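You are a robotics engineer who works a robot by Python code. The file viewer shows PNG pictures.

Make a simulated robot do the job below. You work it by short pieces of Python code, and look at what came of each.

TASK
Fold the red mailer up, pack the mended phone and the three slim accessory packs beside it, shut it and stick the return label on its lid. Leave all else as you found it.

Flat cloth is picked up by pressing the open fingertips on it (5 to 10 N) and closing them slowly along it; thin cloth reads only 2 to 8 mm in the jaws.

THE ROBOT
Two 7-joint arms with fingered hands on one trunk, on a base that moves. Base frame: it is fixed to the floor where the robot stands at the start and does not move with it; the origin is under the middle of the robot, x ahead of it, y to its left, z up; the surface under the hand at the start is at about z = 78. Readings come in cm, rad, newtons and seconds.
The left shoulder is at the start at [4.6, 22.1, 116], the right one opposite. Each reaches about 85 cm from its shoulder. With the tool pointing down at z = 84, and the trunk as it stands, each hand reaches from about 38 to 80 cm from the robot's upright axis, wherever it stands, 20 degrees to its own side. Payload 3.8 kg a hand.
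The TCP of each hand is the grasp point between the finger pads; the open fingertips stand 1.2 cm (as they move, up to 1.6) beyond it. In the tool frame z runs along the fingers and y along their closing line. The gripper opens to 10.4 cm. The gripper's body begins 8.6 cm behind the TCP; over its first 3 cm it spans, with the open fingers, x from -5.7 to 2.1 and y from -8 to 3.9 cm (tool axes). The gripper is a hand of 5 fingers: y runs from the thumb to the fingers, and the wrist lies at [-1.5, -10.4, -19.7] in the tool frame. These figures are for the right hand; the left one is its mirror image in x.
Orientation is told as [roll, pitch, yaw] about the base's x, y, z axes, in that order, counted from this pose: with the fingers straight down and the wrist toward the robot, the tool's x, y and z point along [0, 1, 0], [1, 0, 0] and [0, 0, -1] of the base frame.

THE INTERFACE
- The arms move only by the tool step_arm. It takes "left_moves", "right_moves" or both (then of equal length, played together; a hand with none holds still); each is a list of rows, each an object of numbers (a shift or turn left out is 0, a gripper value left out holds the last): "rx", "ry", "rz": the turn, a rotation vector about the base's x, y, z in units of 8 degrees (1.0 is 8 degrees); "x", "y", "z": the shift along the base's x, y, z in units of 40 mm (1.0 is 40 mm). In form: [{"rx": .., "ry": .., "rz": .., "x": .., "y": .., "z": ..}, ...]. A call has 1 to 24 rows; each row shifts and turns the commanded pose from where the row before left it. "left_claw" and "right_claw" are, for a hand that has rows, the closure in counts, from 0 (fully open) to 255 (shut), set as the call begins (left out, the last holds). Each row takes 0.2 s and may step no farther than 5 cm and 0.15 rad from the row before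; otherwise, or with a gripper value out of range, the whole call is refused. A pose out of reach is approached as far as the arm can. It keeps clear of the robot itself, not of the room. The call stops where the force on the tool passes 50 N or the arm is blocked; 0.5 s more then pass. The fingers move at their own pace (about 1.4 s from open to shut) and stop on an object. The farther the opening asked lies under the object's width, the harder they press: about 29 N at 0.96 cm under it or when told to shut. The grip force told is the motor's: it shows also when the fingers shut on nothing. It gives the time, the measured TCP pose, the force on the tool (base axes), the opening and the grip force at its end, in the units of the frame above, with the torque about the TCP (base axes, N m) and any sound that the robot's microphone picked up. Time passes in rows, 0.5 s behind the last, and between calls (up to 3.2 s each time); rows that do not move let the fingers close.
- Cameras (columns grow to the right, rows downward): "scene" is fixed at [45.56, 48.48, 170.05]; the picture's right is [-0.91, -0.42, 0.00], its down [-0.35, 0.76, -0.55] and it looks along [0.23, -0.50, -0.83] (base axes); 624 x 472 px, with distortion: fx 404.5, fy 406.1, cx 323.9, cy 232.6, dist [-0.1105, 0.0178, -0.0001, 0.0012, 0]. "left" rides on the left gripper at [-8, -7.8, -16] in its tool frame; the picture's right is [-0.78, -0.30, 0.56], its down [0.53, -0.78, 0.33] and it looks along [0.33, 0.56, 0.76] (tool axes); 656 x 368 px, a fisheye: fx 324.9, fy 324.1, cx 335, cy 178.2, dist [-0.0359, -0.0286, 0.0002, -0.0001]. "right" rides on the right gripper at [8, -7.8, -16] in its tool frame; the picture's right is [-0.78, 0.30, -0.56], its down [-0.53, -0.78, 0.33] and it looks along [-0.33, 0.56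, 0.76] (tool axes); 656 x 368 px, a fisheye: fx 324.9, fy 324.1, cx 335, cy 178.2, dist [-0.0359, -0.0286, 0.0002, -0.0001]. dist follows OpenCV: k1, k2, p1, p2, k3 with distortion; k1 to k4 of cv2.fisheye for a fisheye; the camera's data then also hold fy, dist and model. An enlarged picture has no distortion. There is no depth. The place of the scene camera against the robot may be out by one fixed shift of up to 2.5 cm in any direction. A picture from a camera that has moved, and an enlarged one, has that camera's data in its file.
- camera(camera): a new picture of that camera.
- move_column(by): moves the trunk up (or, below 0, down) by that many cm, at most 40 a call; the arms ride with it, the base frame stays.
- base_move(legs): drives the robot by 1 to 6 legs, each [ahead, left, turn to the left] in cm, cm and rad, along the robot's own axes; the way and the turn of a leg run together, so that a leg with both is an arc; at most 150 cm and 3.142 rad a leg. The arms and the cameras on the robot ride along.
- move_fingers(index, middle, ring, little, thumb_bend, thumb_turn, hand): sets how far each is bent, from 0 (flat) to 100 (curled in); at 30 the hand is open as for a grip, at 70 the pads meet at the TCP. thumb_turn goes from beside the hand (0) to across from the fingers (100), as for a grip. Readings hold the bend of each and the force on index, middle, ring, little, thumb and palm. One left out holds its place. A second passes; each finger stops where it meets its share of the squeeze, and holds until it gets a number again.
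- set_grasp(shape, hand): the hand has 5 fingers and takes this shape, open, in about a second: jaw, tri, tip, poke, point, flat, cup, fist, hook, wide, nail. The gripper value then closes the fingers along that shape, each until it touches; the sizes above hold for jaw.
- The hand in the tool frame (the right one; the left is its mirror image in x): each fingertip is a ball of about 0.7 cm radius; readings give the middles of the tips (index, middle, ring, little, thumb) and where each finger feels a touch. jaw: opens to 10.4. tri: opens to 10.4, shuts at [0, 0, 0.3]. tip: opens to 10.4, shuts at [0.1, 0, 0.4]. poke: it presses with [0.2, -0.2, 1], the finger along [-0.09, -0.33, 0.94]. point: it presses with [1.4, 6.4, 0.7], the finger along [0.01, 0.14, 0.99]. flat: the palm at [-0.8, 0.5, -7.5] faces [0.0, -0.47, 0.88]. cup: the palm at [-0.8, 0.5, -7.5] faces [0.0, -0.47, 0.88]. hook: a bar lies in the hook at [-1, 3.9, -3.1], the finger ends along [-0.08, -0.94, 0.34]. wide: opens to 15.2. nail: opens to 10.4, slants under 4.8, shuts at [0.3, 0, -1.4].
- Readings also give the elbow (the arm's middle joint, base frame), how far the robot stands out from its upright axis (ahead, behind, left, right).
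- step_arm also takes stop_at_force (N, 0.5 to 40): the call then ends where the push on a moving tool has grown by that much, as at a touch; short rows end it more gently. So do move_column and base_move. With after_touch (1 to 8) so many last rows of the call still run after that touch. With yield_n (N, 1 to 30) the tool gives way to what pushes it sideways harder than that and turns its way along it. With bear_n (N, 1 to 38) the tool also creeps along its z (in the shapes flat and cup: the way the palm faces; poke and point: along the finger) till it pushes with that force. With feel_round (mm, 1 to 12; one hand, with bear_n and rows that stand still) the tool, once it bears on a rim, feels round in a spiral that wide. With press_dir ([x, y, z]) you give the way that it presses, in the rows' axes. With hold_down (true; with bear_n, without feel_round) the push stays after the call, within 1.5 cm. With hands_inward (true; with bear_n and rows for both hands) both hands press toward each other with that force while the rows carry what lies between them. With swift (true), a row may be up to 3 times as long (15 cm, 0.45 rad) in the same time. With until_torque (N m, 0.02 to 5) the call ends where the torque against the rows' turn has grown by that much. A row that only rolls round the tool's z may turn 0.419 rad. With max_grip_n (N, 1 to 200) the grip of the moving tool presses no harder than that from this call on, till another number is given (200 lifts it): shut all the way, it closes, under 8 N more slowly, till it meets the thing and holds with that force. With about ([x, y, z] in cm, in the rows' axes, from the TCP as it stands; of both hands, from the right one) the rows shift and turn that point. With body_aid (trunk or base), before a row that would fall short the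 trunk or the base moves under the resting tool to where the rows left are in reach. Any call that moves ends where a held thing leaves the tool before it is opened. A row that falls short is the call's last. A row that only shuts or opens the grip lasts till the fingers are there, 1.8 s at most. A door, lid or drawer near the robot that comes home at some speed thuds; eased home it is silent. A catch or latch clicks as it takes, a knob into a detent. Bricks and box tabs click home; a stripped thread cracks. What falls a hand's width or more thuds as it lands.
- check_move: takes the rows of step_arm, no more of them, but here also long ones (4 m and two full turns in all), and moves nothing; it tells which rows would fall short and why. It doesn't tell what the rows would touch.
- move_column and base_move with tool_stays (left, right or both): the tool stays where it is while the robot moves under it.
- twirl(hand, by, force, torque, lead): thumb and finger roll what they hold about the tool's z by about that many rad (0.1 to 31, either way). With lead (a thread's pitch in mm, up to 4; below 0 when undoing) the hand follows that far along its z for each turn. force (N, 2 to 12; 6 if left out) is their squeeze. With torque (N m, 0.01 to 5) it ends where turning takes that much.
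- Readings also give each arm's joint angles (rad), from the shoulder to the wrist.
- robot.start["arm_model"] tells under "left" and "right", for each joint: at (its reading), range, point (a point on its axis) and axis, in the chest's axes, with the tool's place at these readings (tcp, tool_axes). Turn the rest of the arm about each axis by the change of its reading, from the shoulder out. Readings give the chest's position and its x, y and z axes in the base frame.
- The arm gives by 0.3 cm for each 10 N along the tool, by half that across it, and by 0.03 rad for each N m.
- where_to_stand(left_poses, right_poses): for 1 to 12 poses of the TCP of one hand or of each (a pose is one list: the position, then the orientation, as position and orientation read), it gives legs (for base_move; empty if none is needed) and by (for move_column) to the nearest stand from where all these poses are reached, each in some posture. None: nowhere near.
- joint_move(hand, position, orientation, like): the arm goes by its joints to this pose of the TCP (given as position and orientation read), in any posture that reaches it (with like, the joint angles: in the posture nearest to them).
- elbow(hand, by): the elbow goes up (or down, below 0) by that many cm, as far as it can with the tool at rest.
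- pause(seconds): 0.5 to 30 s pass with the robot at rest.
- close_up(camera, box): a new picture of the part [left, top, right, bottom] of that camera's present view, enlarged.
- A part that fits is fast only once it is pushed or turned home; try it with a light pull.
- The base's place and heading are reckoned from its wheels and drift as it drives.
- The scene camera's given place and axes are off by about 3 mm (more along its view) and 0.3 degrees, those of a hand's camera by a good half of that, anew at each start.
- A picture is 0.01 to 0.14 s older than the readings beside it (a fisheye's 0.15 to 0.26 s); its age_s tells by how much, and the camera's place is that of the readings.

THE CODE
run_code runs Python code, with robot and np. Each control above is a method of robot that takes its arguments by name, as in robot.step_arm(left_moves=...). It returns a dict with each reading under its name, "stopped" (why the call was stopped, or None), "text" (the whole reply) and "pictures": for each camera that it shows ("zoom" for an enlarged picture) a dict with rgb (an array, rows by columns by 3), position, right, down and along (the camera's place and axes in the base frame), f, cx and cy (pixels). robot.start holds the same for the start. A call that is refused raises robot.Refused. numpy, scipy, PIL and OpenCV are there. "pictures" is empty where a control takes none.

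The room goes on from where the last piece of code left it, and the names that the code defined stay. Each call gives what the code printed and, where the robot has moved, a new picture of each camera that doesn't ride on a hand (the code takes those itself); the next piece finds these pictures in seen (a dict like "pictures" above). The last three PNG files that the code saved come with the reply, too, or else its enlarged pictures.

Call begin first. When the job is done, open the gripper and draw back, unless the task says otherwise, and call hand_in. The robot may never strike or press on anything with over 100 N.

Request:
begin()

```text
The code runs in /workdir/runs/start0.
clock: 0.0
left_position: [53.2, 4.68, 101.72]
left_orientation: [0.001, 0.0, -0.001]
left_ft_force: [-0.6, -0.5, 0.7]
left_torque: [-0.01, -0.02, -0.01]
left_gripper_width: 10.35
left_gripper_force: 0.0
left_shape: jaw
left_bend: [30.0, 30.0, 30.0, 30.0, 30.0, 97.0]
left_finger forces: [0.1, 0.1, 0.0, 0.0, 0.1, 0.0]
left_fingertips: [[-0.6, 5.76, 0.24], [1.04, 5.89, 0.36], [2.77, 5.97, -0.02], [4.28, 5.73, -1.94], [0.06, -5.87, 0.22]]
left_joint angles: [0.909, 0.042, -0.501, 1.873, 0.11, -1.97, 0.536]
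left_elbow: [27.36, 21.84, 97.28]
right_position: [40.03, -27.36, 106.14]
right_orientation: [0.001, 0.0, 0.001]
right_ft_force: [-1.4, -1.1, 1.0]
right_torque: [-0.01, 0.02, -0.02]
right_gripper_width: 10.35
right_gripper_force: 0.0
right_shape: jaw
right_bend: [30.0, 30.0, 30.0, 30.0, 30.0, 97.0]
right_finger forces: [0.0, 0.1, 0.0, 0.0, 0.0, 0.1]
right_fingertips: [[0.61, 5.81, 0.26], [-1.16, 5.87, 0.41], [-2.73, 5.91, -0.04], [-4.32, 5.67, -1.88], [-0.07, -5.89, 0.22]]
right_joint angles: [0.586, 0.841, 0.103, 2.421, 0.967, -2.005, 0.604]
right_elbow: [15.67, -44.06, 99.97]
trunk travel left (down, up): [-23.8, 21.9]
robot x, y, heading: [0.01, -0.06, 0.004]
stands out: [60.8, 32.3, 29.0, 52.0]
chest position: [0.7, -0.01, 116.46]
chest axes: [[0.992, 0.0, -0.1266], [0.0, 1.0, 0.0001], [0.1266, -0.0001, 0.992]]
at 0 s; pictures: scene
```

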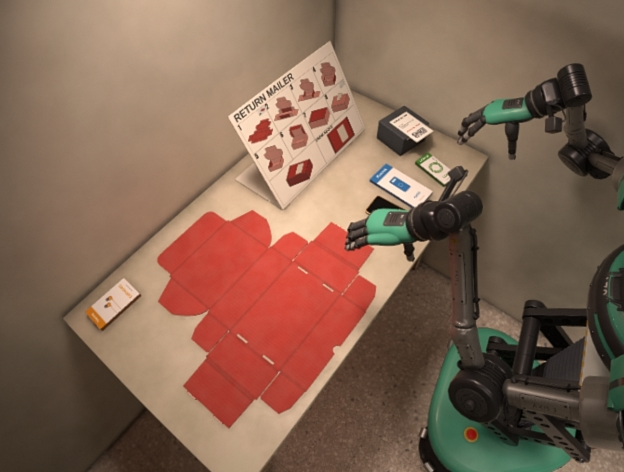

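```python
from PIL import Image
import json
print(robot.start.keys())
r=robot.close_up(camera="scene",box=[220,30,380,215])
print(r['text'])
Image.fromarray(r['pictures']['zoom']['rgb']).save('a.png')
r=robot.close_up(camera="scene",box=[140,190,400,440])
Image.fromarray(r['pictures']['zoom']['rgb']).save('b.png')
r=robot.close_up(camera="scene",box=[350,90,490,230])
Image.fromarray(r['pictures']['zoom']['rgb']).save('c.png')
print({k:v for k,v in r['pictures']['zoom'].items() if k!='rgb'})
print(robot.start['arm_model'])
```

```text
dict_keys(['stopped', 'text', 'clock', 'left_position', 'left_orientation', 'left_ft_force', 'left_torque', 'left_gripper_width', 'left_gripper_force', 'left_shape', 'left_bend', 'left_finger forces', 'left_fingertips', 'left_joint angles', 'left_elbow', 'right_position', 'right_orientation', 'right_ft_force', 'right_torque', 'right_gripper_width', 'right_gripper_force', 'right_shape', 'right_bend', 'right_finger forces', 'right_fingertips', 'right_joint angles', 'right_elbow', 'trunk travel left (down, up)', 'robot x, y, heading', 'stands out', 'chest position', 'chest axes', 'pictures', 'arm_model'])
2.46 times; it has an f, cx and cy of its own
{'position': array([ 45.56,  48.48, 170.05]), 'right': array([-0.9086, -0.4178,  0.    ]), 'down': array([-0.3483,  0.7575, -0.5522]), 'along': array([ 0.2307, -0.5017, -0.8337]), 'f': 1323.5, 'cx': -11.0, 'cy': 479.7, 'age_s': 0.04}
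{'left': {'at': [0.90862, 0.04136, -0.50056, 1.87204, 0.10996, -1.9703, 0.53564], 'range': [[-1.15192, 2.96706], [-0.40143, 2.56563], [-2.56563, 2.56563], [0.03491, 2.51327], [-2.86234, 2.86234], [-2.00713, 2.00713], [-3.00197, 3.00197]], 'point': [[3.97, 15.22, 0.02], [3.97, 22.12, 0.02], [10.88, 22.48, -5.36], [28.63, 21.91, -15.9], [34.45, 16.67, -8.31], [41.05, 6.19, 10.23], [44.89, 6.19, 6.3]], 'axis': [[0.0, -1.0, 0.0001], [0.6146, 0.0001, 0.7888], [-0.7882, -0.0413, 0.6141], [-0.2663, -0.8766, -0.4008], [-0.296, 0.4701, -0.8315], [-0.3653, -0.86, -0.3562], [-0.698, -0.0001, 0.7161]], 'slides': [False, False, False, False, False, False, False], 'tcp': [53.9, 4.69, -8.01], 'tool_axes': [[-0.0002, 1.0, -0.0001], [0.992, 0.0002, 0.1265], [0.1265, 0.0, -0.992]]}, 'right': {'at': [0.58661, 0.84055, 0.1021, 2.42042, 0.96744, -2.00451, 0.60301], 'range': [[-1.15192, 2.96706], [-0.40143, 2.56563], [-2.56563, 2.56563], [0.03491, 2.51327], [-2.86234, 2.86234], [-2.00713, 2.00713], [-3.00197, 3.00197]], 'point': [[3.97, -15.2, 0.02], [3.97, -22.1, 0.02], [7.21, -28.63, -4.84], [17.08, -44.06, -14.38], [22.09, -40.26, -5.47], [27.48, -28.78, 12.88], [31.32, -28.78, 8.94]], 'axis': [[0.0, -1.0, 0.0001], [-0.8327, 0.0, -0.5537], [0.3694, -0.745, -0.5554], [-0.4953, -0.6636, 0.5607], [0.2417, 0.5147, 0.8226], [0.4061, -0.8236, 0.396], [0.6981, 0.0, -0.716]], 'slides': [False, False, False, False, False, False, False], 'tcp': [40.33, -27.29, -5.36], 'tool_axes': [[0.0, 1.0, -0.0001], [0.992, 0.0, 0.1266], [0.1266, -0.0001, -0.992]]}}
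at 0 s; pictures: a.png, b.png, c.png
```

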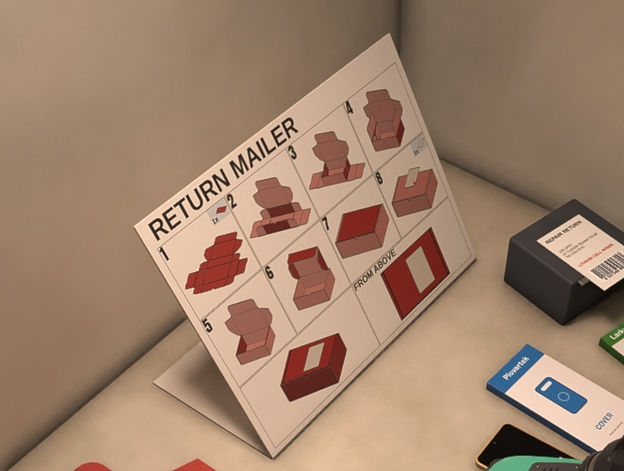

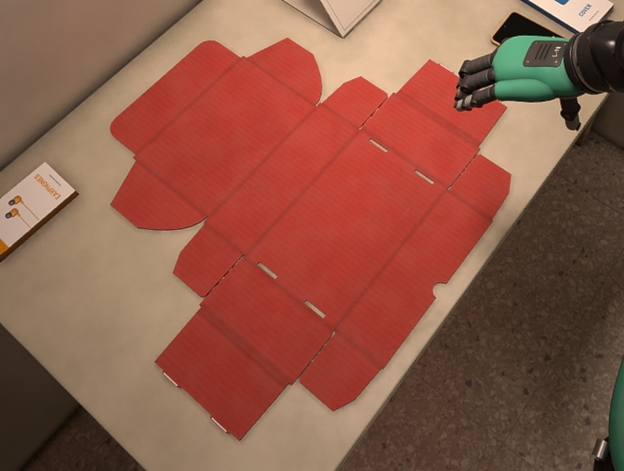

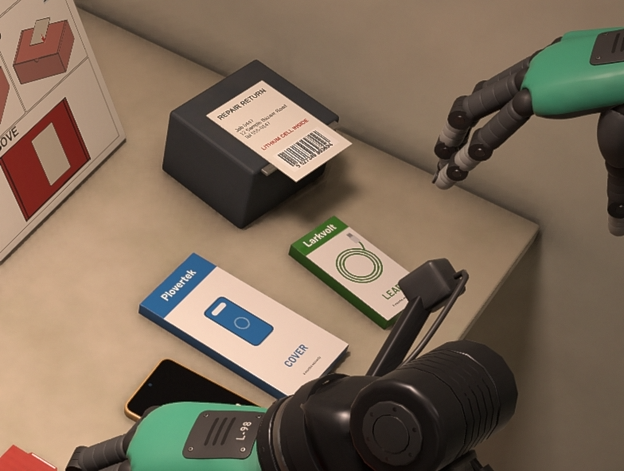

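```python
import cv2
r=robot.close_up(camera="scene",box=[235,50,365,190])
z=r['pictures']['zoom']
Image.fromarray(z['rgb']).resize((1248,944),Image.LANCZOS).save('a.png')
for c,n in (('left','b'),('right','c')):
    r=robot.camera(camera=c)
    p=r['pictures'][c]
    print({k:v for k,v in p.items() if k!='rgb'})
    Image.fromarray(p['rgb']).resize((1312,736),Image.LANCZOS).save(n+'.png')
print({k:v for k,v in robot.start['pictures']['scene'].items() if k!='rgb'})
```

```text
{'position': array([ 45.4 ,  -3.3 , 117.84]), 'right': array([-0.2966, -0.7751, -0.5579]), 'down': array([-0.7769,  0.5356, -0.3312]), 'along': array([ 0.5555,  0.3351, -0.761 ]), 'f': 324.9, 'cx': 335.0, 'cy': 178.2, 'fy': 324.1, 'dist': array([-0.0359, -0.0286,  0.0002, -0.0001]), 'model': 'fisheye', 'age_s': 0.199}
{'position': array([ 32.34, -19.27, 121.98]), 'right': array([ 0.2966, -0.7757,  0.557 ]), 'down': array([-0.7768, -0.5353, -0.3317]), 'along': array([ 0.5554, -0.3343, -0.7614]), 'f': 324.9, 'cx': 335.0, 'cy': 178.2, 'fy': 324.1, 'dist': array([-0.0359, -0.0286,  0.0002, -0.0001]), 'model': 'fisheye', 'age_s': 0.257}
{'position': array([ 45.56,  48.48, 170.05]), 'right': array([-0.9086, -0.4178,  0.    ]), 'down': array([-0.3483,  0.7575, -0.5522]), 'along': array([ 0.2307, -0.5017, -0.8337]), 'f': 404.5, 'cx': 323.9, 'cy': 232.6, 'fy': 406.1, 'dist': array([-1.105e-01,  1.780e-02, -1.000e-04,  1.200e-03,  0.000e+00]), 'model': 'radial', 'age_s': 0.04}
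at 0 s; pictures: a.png, b.png, c.png
```

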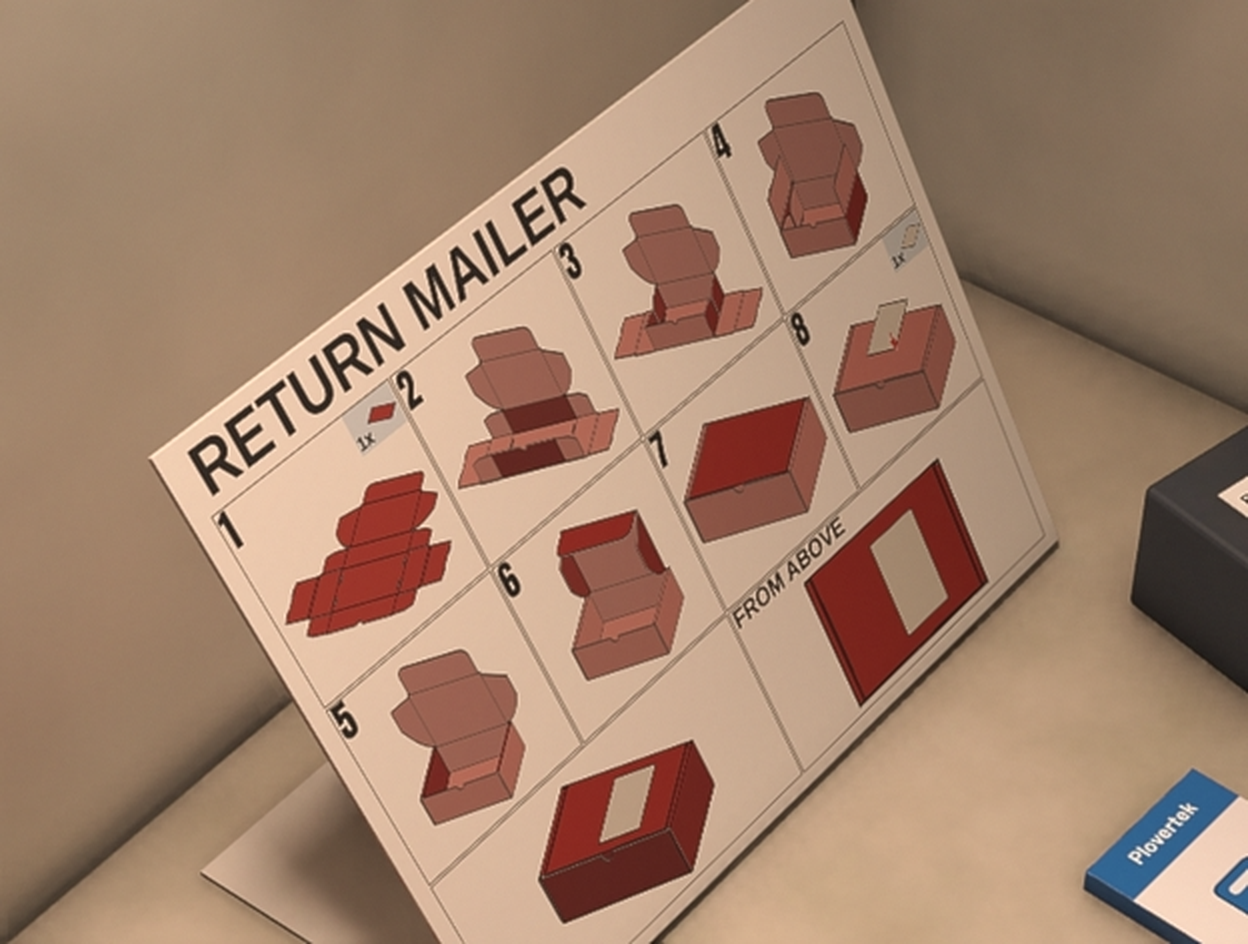

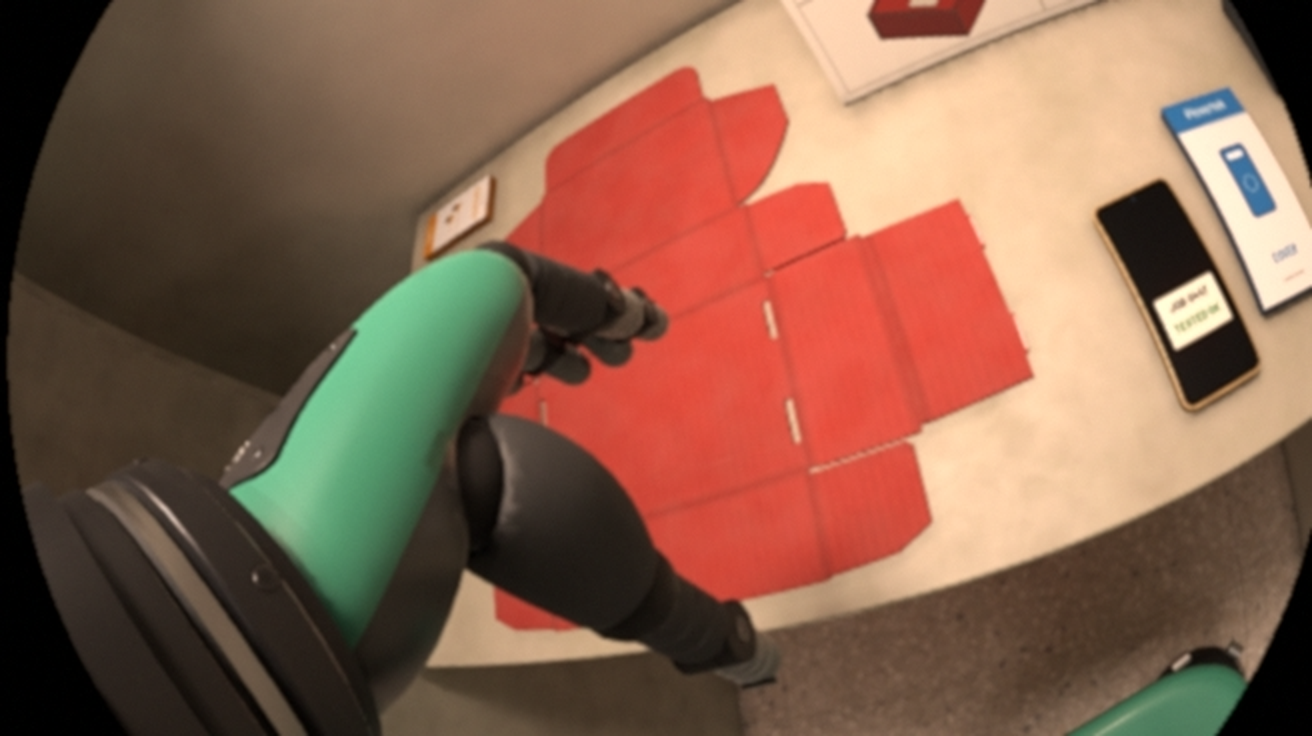

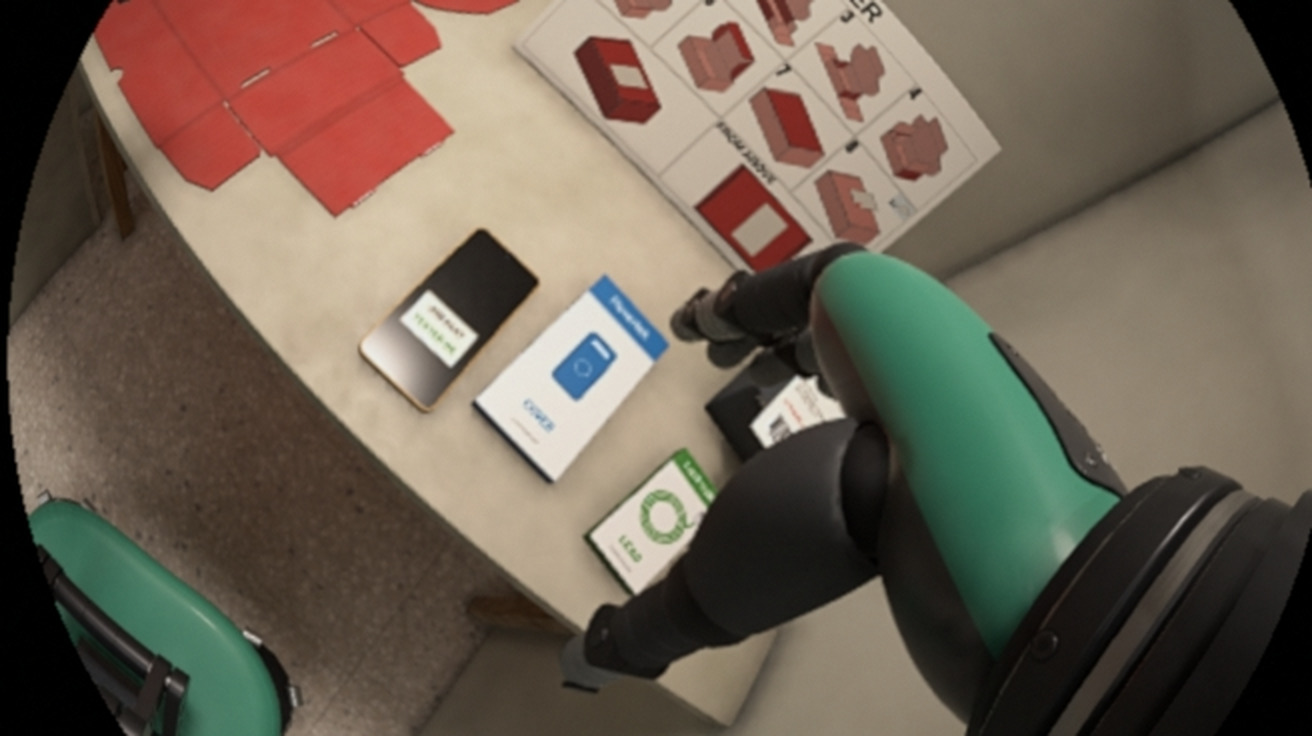

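```python
src=r'''
import numpy as np, cv2
from PIL import Image, ImageDraw
from scipy.spatial.transform import Rotation as Rot
def proj(p,P):
    P=np.asarray(P,float); sh=P.shape[:-1]
    d=P.reshape(-1,3)-np.asarray(p['position'])
    M=np.array([p['right'],p['down'],p['along']])
    c=d@M.T
    f=p['f']; fy=p.get('fy',f); m=p.get('model')
    zz=np.maximum(c[:,2],1e-6)
    x=c[:,0]/zz; y=c[:,1]/zz
    if m=='fisheye':
        k=p['dist']; rr=np.hypot(c[:,0],c[:,1])+1e-12; th=np.arctan2(rr,c[:,2])
        td=th*(1+k[0]*th**2+k[1]*th**4+k[2]*th**6+k[3]*th**8)
        td=np.where(th>1.35,50,td)
        x=c[:,0]/rr*td; y=c[:,1]/rr*td
    elif m=='radial':
        k1,k2,p1,p2,k3=p['dist']; r2=x*x+y*y; s=1+k1*r2+k2*r2**2+k3*r2**3
        x,y=x*s+2*p1*x*y+p2*(r2+2*x*x), y*s+p1*(r2+2*y*y)+2*p2*x*y
    return np.stack([f*x+p['cx'],fy*y+p['cy']],-1).reshape(sh+(2,))
def ray(p,uv):
    f=p['f']; fy=p.get('fy',f); m=p.get('model')
    K=np.array([[f,0,p['cx']],[0,fy,p['cy']],[0,0,1.]])
    u=np.array(uv,float).reshape(1,1,2)
    if m=='fisheye': x=cv2.fisheye.undistortPoints(u,K,np.array(p['dist'],float))[0,0]
    elif m=='radial': x=cv2.undistortPoints(u,K,np.array(p['dist'],float))[0,0]
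    else: x=np.array([(uv[0]-p['cx'])/f,(uv[1]-p['cy'])/fy])
    d=x[0]*np.asarray(p['right'])+x[1]*np.asarray(p['down'])+np.asarray(p['along'])
    return np.asarray(p['position'],float),d/np.linalg.norm(d)
def onz(p,uv,z):
    o,d=ray(p,uv); return o+d*(z-o[2])/d[2]
def onplane(p,uv,pt,n):
    o,d=ray(p,uv); n=np.asarray(n,float); return o+d*((np.asarray(pt)-o)@n)/(d@n)
def tri(*obs):
    A=np.zeros((3,3));b=np.zeros(3);R=[ray(p,uv) for p,uv in obs]
    for o,d in R:
        M=np.eye(3)-np.outer(d,d);A+=M;b+=M@o
    X=np.linalg.solve(A,b)
    return X,[round(float(np.linalg.norm(np.cross(X-o,d))),2) for o,d in R]
def top(p,z,x0,x1,y0,y1,s=10,grid=5):
    # up = +x, left = +y
    H=int((x1-x0)*s);W=int((y1-y0)*s)
    X=x1-(np.arange(H)+.5)/s;Y=y1-(np.arange(W)+.5)/s
    G=np.stack(np.broadcast_arrays(X[:,None],Y[None,:],z),-1)
    uv=proj(p,G).astype(np.float32)
    im=Image.fromarray(cv2.remap(p['rgb'],uv[...,0],uv[...,1],cv2.INTER_CUBIC))
    d=ImageDraw.Draw(im,'RGBA')
    if grid:
        for x in np.arange(np.ceil(x0/grid)*grid,x1,grid):
            d.line([(0,(x1-x)*s),(W,(x1-x)*s)],fill=(0,255,255,70));d.text((2,(x1-x)*s),'%g'%x,fill=(255,255,0,255))
        for y in np.arange(np.ceil(y0/grid)*grid,y1,grid):
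            d.line([((y1-y)*s,0),((y1-y)*s,H)],fill=(0,255,255,70));d.text(((y1-y)*s+2,2),'%g'%y,fill=(255,255,0,255))
    return im
def save(p,name,k=2):
    im=Image.fromarray(p['rgb']); im.resize((int(im.width*k),int(im.height*k)),Image.LANCZOS).save(name)
'''
open('h.py','w').write(src); exec(src)
def cam(c): return robot.camera(camera=c)['pictures'][c]
def zoom(c,box): return robot.close_up(camera=c,box=list(box))['pictures']['zoom']
S0=cam('scene');L0=cam('left');R0=cam('right')
top(S0,78,30,110,-65,65,10).save('a.png')
top(L0,78,30,110,-65,65,10).save('b.png')
top(R0,78,30,110,-65,65,10).save('c.png')
```

```text
at 0 s; pictures: a.png, b.png, c.png
```

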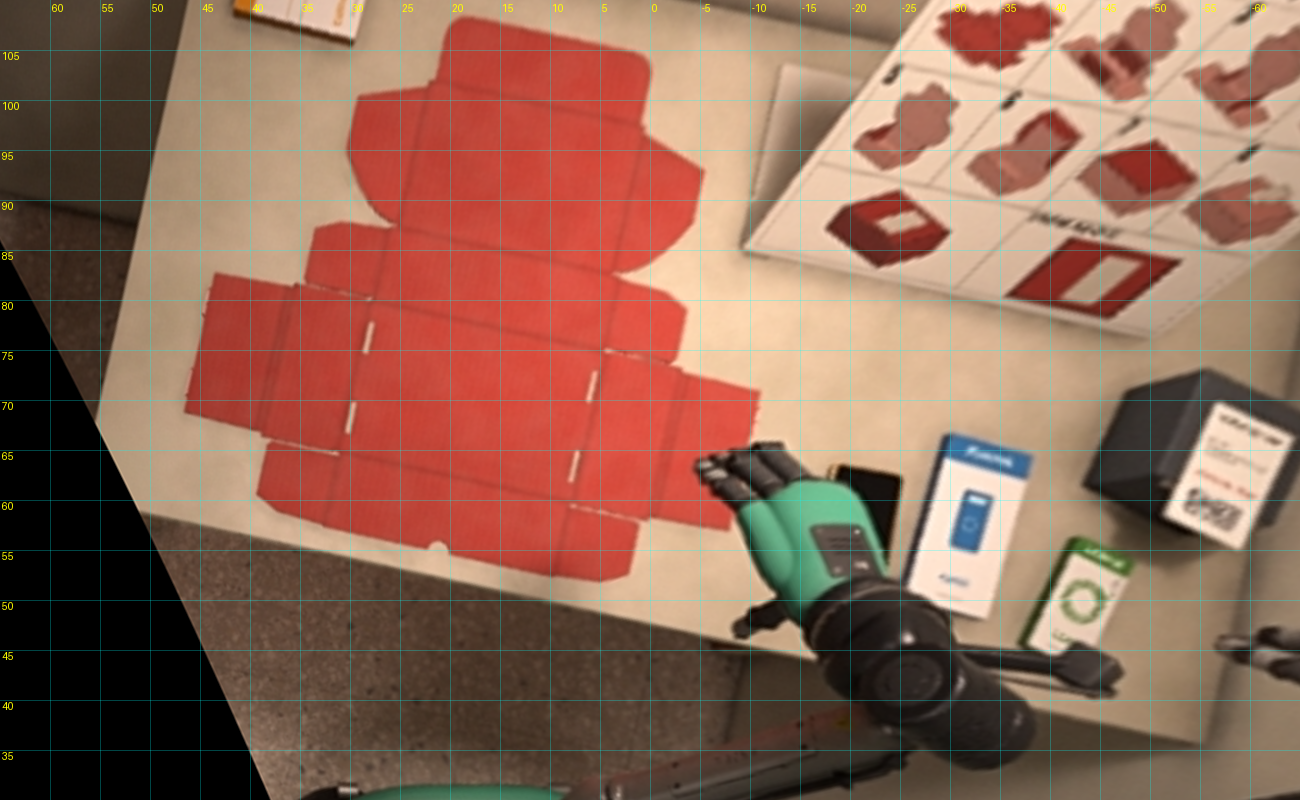

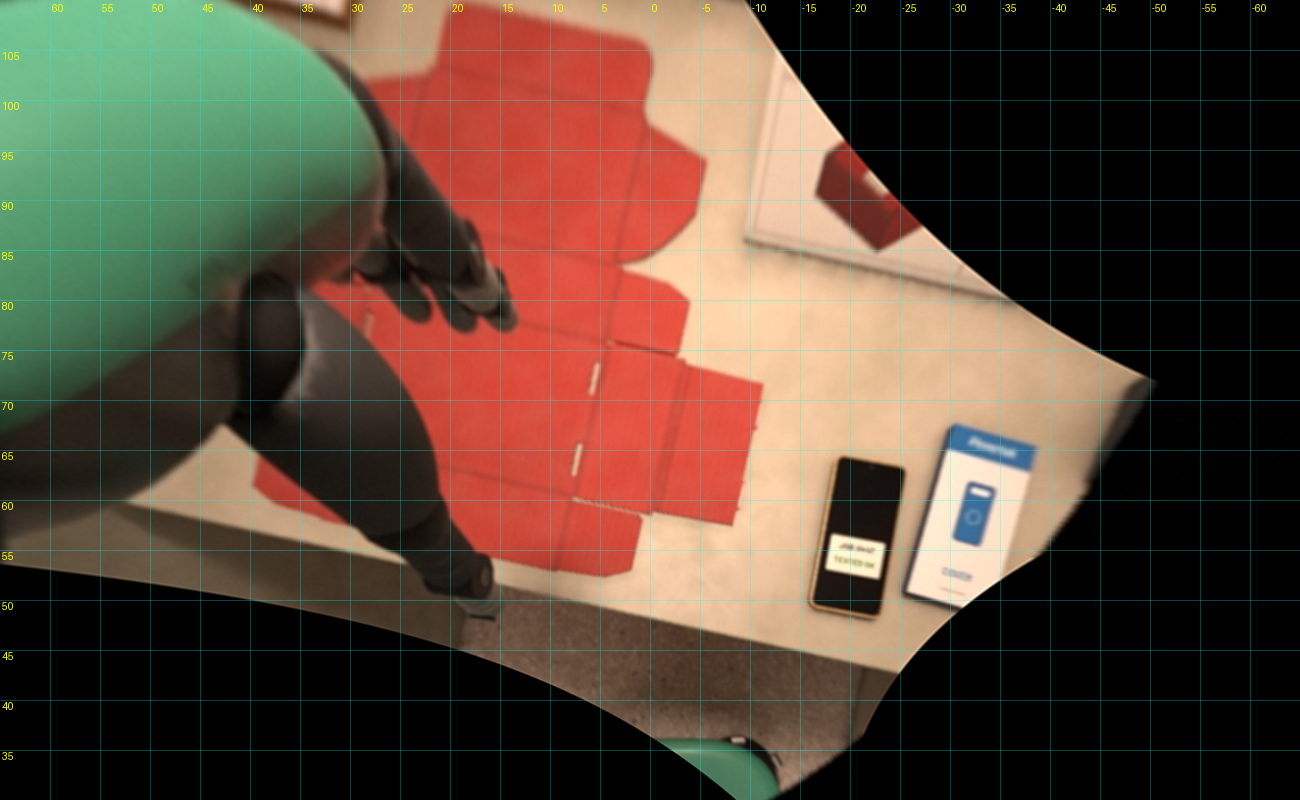

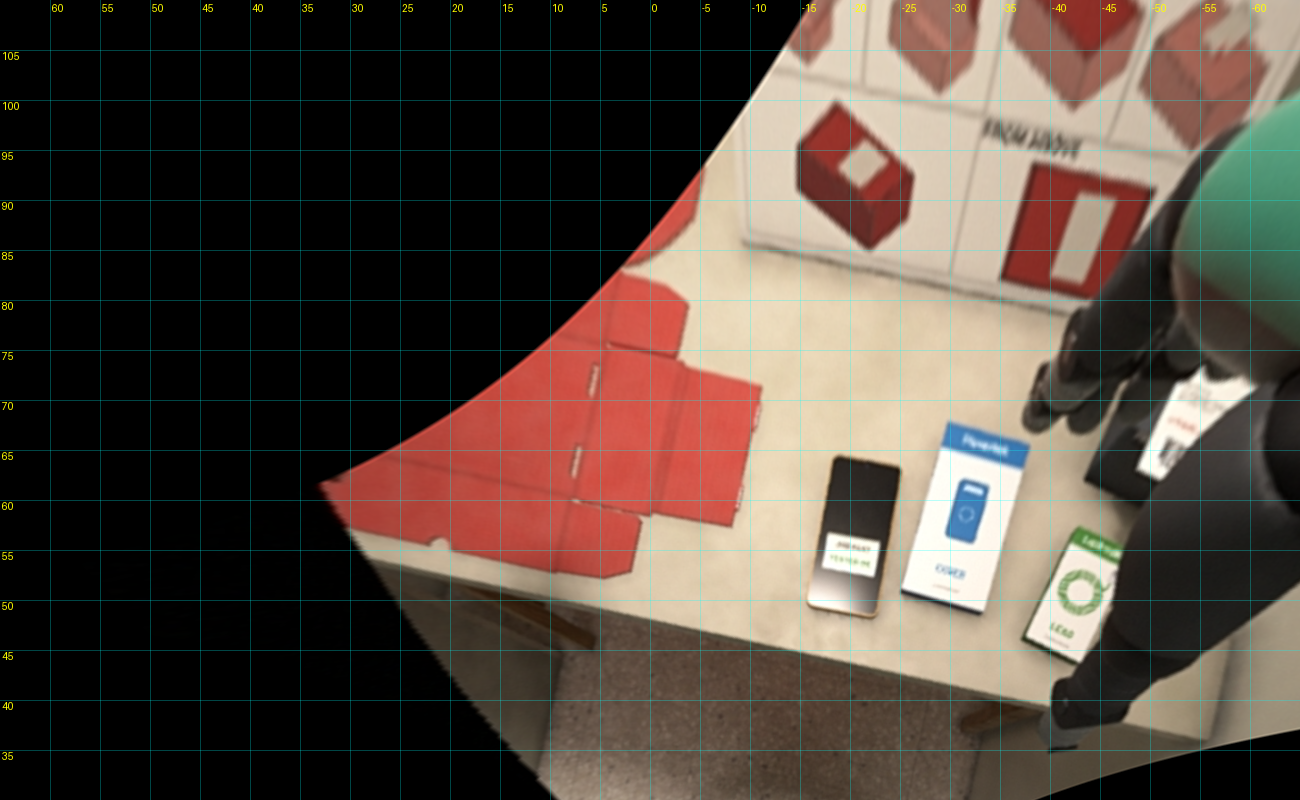

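```python
def mosaic(c,z,cx,cy,yaw,u0,u1,v0,v1,s=20,tile=12,grid=2,fill=None):
    # rectified mosaic in a turned frame: up=u, left=v
    base=cam(c)
    H=int((u1-u0)*s);W=int((v1-v0)*s)
    U=u1-(np.arange(H)+.5)/s;V=v1-(np.arange(W)+.5)/s
    UU,VV=np.meshgrid(U,V,indexing='ij')
    ca,sa=np.cos(yaw),np.sin(yaw)
    G=np.stack([cx+ca*UU-sa*VV,cy+sa*UU+ca*VV,np.full_like(UU,z)],-1)
    out=np.zeros((H,W,3),np.uint8);T=int(tile*s)
    hh,ww=base['rgb'].shape[:2]
    for i in range(0,H,T):
        for j in range(0,W,T):
            g=G[i:i+T,j:j+T]; uv=proj(base,g)
            b=[max(0,uv[...,0].min()-6),max(0,uv[...,1].min()-6),min(ww,uv[...,0].max()+6),min(hh,uv[...,1].max()+6)]
            if b[2]-b[0]<12 or b[3]-b[1]<12: continue
            zp=zoom(c,[int(x) for x in b]); uv=proj(zp,g).astype(np.float32)
            out[i:i+T,j:j+T]=cv2.remap(zp['rgb'],uv[...,0],uv[...,1],cv2.INTER_LINEAR)
    im=Image.fromarray(out); d=ImageDraw.Draw(im,'RGBA')
    if grid:
        for x in np.arange(np.ceil(u0/grid)*grid,u1,grid):
            d.line([(0,(u1-x)*s),(W,(u1-x)*s)],fill=(0,255,255,45));d.text((2,(u1-x)*s),'%g'%x,fill=(0,0,255,255))
        for y in np.arange(np.ceil(v0/grid)*grid,v1,grid):
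            d.line([((v1-y)*s,0),((v1-y)*s,H)],fill=(0,255,255,45));d.text(((v1-y)*s+2,2),'%g'%y,fill=(0,0,255,255))
    return im,out
import time;t=time.time()
im,M0=mosaic('scene',78.2,69.8,17.8,np.radians(-11.8),-20,42,-32,32,s=20,tile=22)
im.save('a.png');print(time.time()-t)
save(zoom('scene',[60,255,165,345]),'b.png',1.5)
save(zoom('scene',[370,90,450,165]),'c.png',1.5)
```

```text
6.044400453567505
at 0 s; pictures: a.png, b.png, c.png
```

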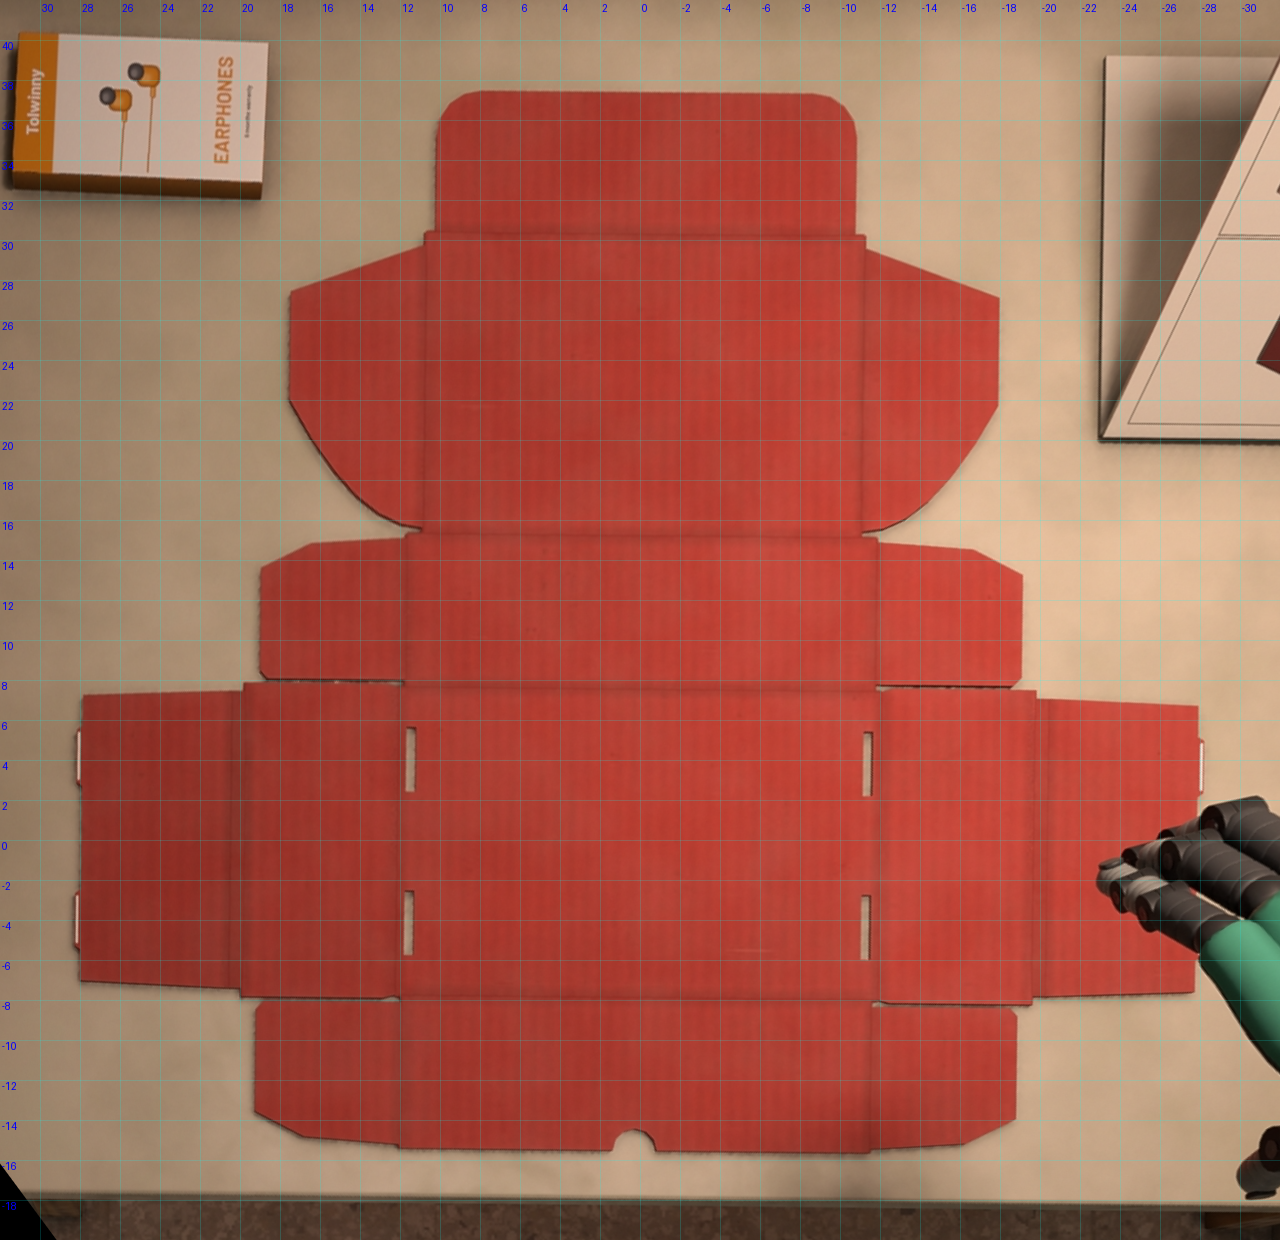

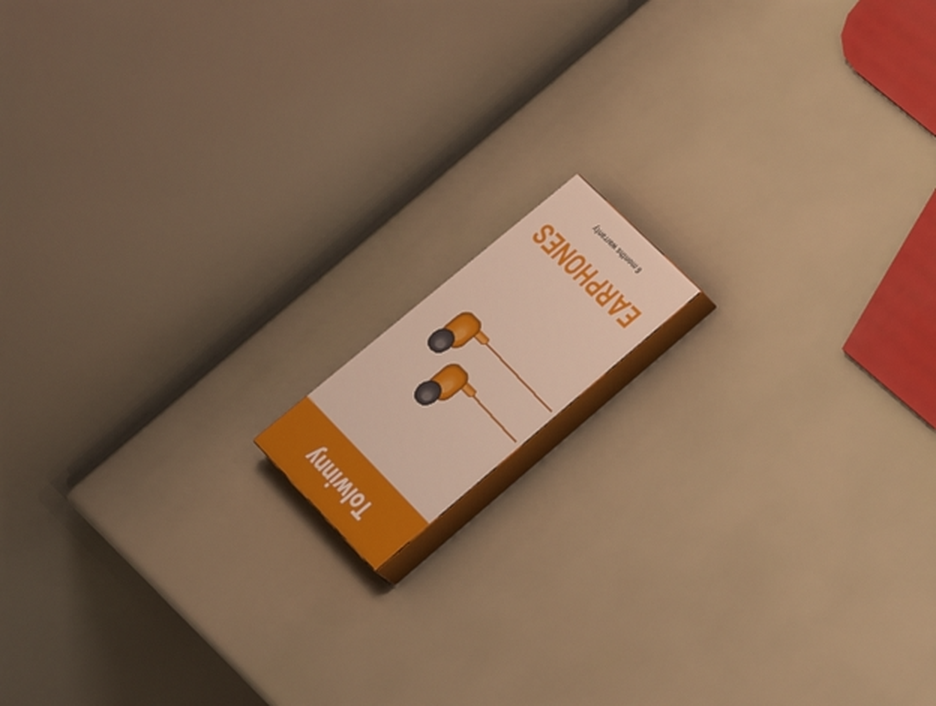

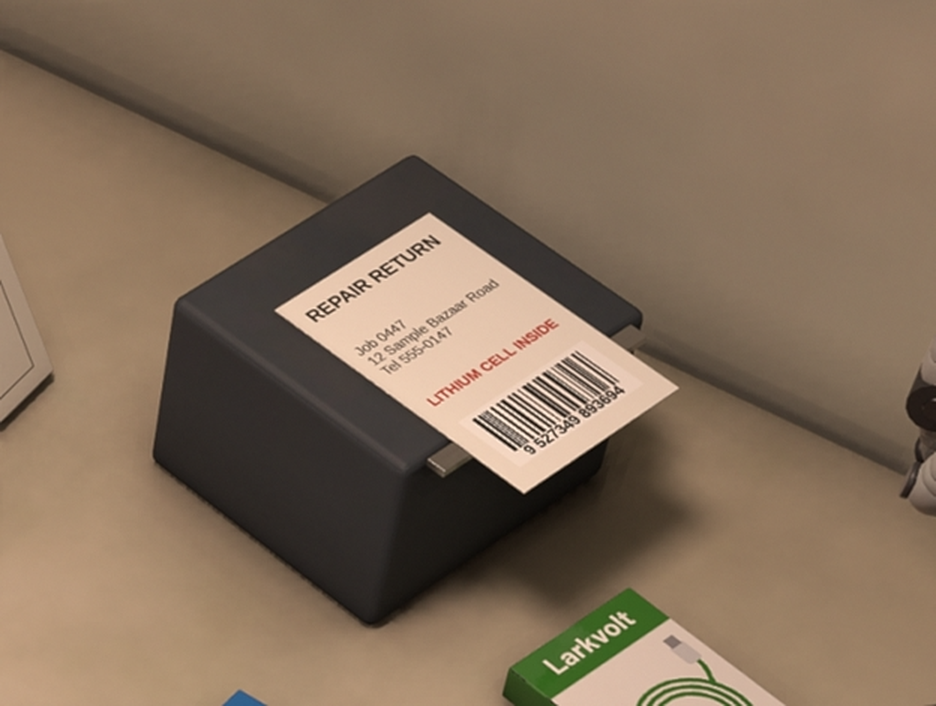

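```python
r=robot.base_move(legs=[[0,0,-0.219],[3,32.4,0]])
print(r['text'])
```

```text
clock: 2.4
left_position: [53.3, 2.47, 101.69]
left_orientation: [0.0, 0.0, -0.04]
left_ft_force: [0.9, -0.6, -0.3]
left_torque: [0.0, 0.01, 0.0]
left_gripper_width: 10.35
left_gripper_force: 0.0
left_shape: jaw
left_bend: [30.0, 30.0, 30.0, 30.0, 30.0, 97.0]
left_finger forces: [0.0, 0.1, 0.0, 0.0, 0.1, 0.0]
left_fingertips: [[-0.6, 5.76, 0.24], [1.04, 5.89, 0.36], [2.77, 5.97, -0.02], [4.28, 5.73, -1.94], [0.06, -5.87, 0.22]]
left_joint angles: [0.909, 0.042, -0.501, 1.873, 0.11, -1.97, 0.536]
left_elbow: [27.97, 20.85, 96.97]
right_position: [38.94, -28.97, 106.14]
right_orientation: [0.0, 0.0, -0.039]
right_ft_force: [-0.7, 0.2, 0.1]
right_torque: [0.01, 0.02, -0.04]
right_gripper_width: 10.35
right_gripper_force: 0.1
right_shape: jaw
right_bend: [30.0, 30.0, 30.0, 30.0, 30.0, 97.0]
right_finger forces: [0.0, 0.0, 0.0, 0.0, 0.1, 0.1]
right_fingertips: [[0.61, 5.81, 0.26], [-1.16, 5.87, 0.41], [-2.73, 5.91, -0.04], [-4.32, 5.67, -1.88], [-0.07, -5.89, 0.22]]
right_joint angles: [0.586, 0.841, 0.103, 2.421, 0.967, -2.005, 0.604]
right_elbow: [14.08, -44.64, 100.06]
trunk travel left (down, up): [-23.8, 21.9]
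robot x, y, heading: [0.14, 0.12, -0.041]
stands out: [60.8, 32.8, 29.5, 52.0]
chest position: [0.7, -0.04, 116.46]
chest axes: [[0.9911, -0.0404, -0.1266], [0.0408, 0.9992, 0.0001], [0.1265, -0.0052, 0.992]]
stops so far: 1
stopped in leg 1: the robot was blocked (the scanner: something stands in an arm's way); the commanded pose is now the measured one
at 2 s; pictures: scene
```

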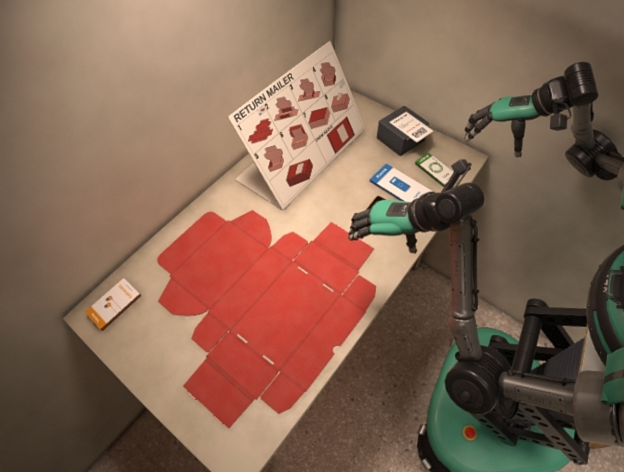

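```python
r=robot.base_move(legs=[[8.5,31.5,0],[0,0,-0.174]])
print(r['text'])
```

```text
clock: 5.4
left_position: [62.76, 23.71, 101.75]
left_orientation: [-0.001, -0.001, -0.218]
left_ft_force: [-1.2, -0.1, 0.6]
left_torque: [0.0, -0.01, 0.03]
left_gripper_width: 10.35
left_gripper_force: 0.0
left_shape: jaw
left_bend: [30.0, 30.0, 30.0, 30.0, 30.0, 97.0]
left_finger forces: [0.0, 0.0, 0.1, 0.1, 0.0, 0.0]
left_fingertips: [[-0.6, 5.76, 0.24], [1.04, 5.89, 0.36], [2.77, 5.97, -0.02], [4.28, 5.73, -1.94], [0.06, -5.87, 0.22]]
left_joint angles: [0.909, 0.042, -0.501, 1.871, 0.11, -1.969, 0.536]
left_elbow: [40.89, 46.43, 96.87]
right_position: [43.12, -4.44, 106.05]
right_orientation: [0.001, 0.001, -0.219]
right_ft_force: [0.3, -0.2, 0.4]
right_torque: [0.02, -0.03, 0.02]
right_gripper_width: 10.35
right_gripper_force: 0.1
right_shape: jaw
right_bend: [30.0, 30.0, 30.0, 30.0, 30.0, 97.0]
right_finger forces: [0.0, 0.1, 0.0, 0.1, 0.1, 0.1]
right_fingertips: [[0.61, 5.81, 0.26], [-1.16, 5.87, 0.41], [-2.73, 5.91, -0.04], [-4.32, 5.67, -1.88], [-0.07, -5.89, 0.22]]
right_joint angles: [0.588, 0.84, 0.101, 2.421, 0.967, -2.005, 0.604]
right_elbow: [15.46, -16.0, 99.87]
trunk travel left (down, up): [-23.8, 21.9]
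robot x, y, heading: [9.86, 30.81, -0.219]
stands out: [60.8, 35.3, 34.2, 52.0]
chest position: [10.5, 30.58, 116.53]
chest axes: [[0.9683, -0.2155, -0.1266], [0.2172, 0.9761, -0.0005], [0.1236, -0.027, 0.992]]
stops so far: 1
at 5 s; pictures: scene
```

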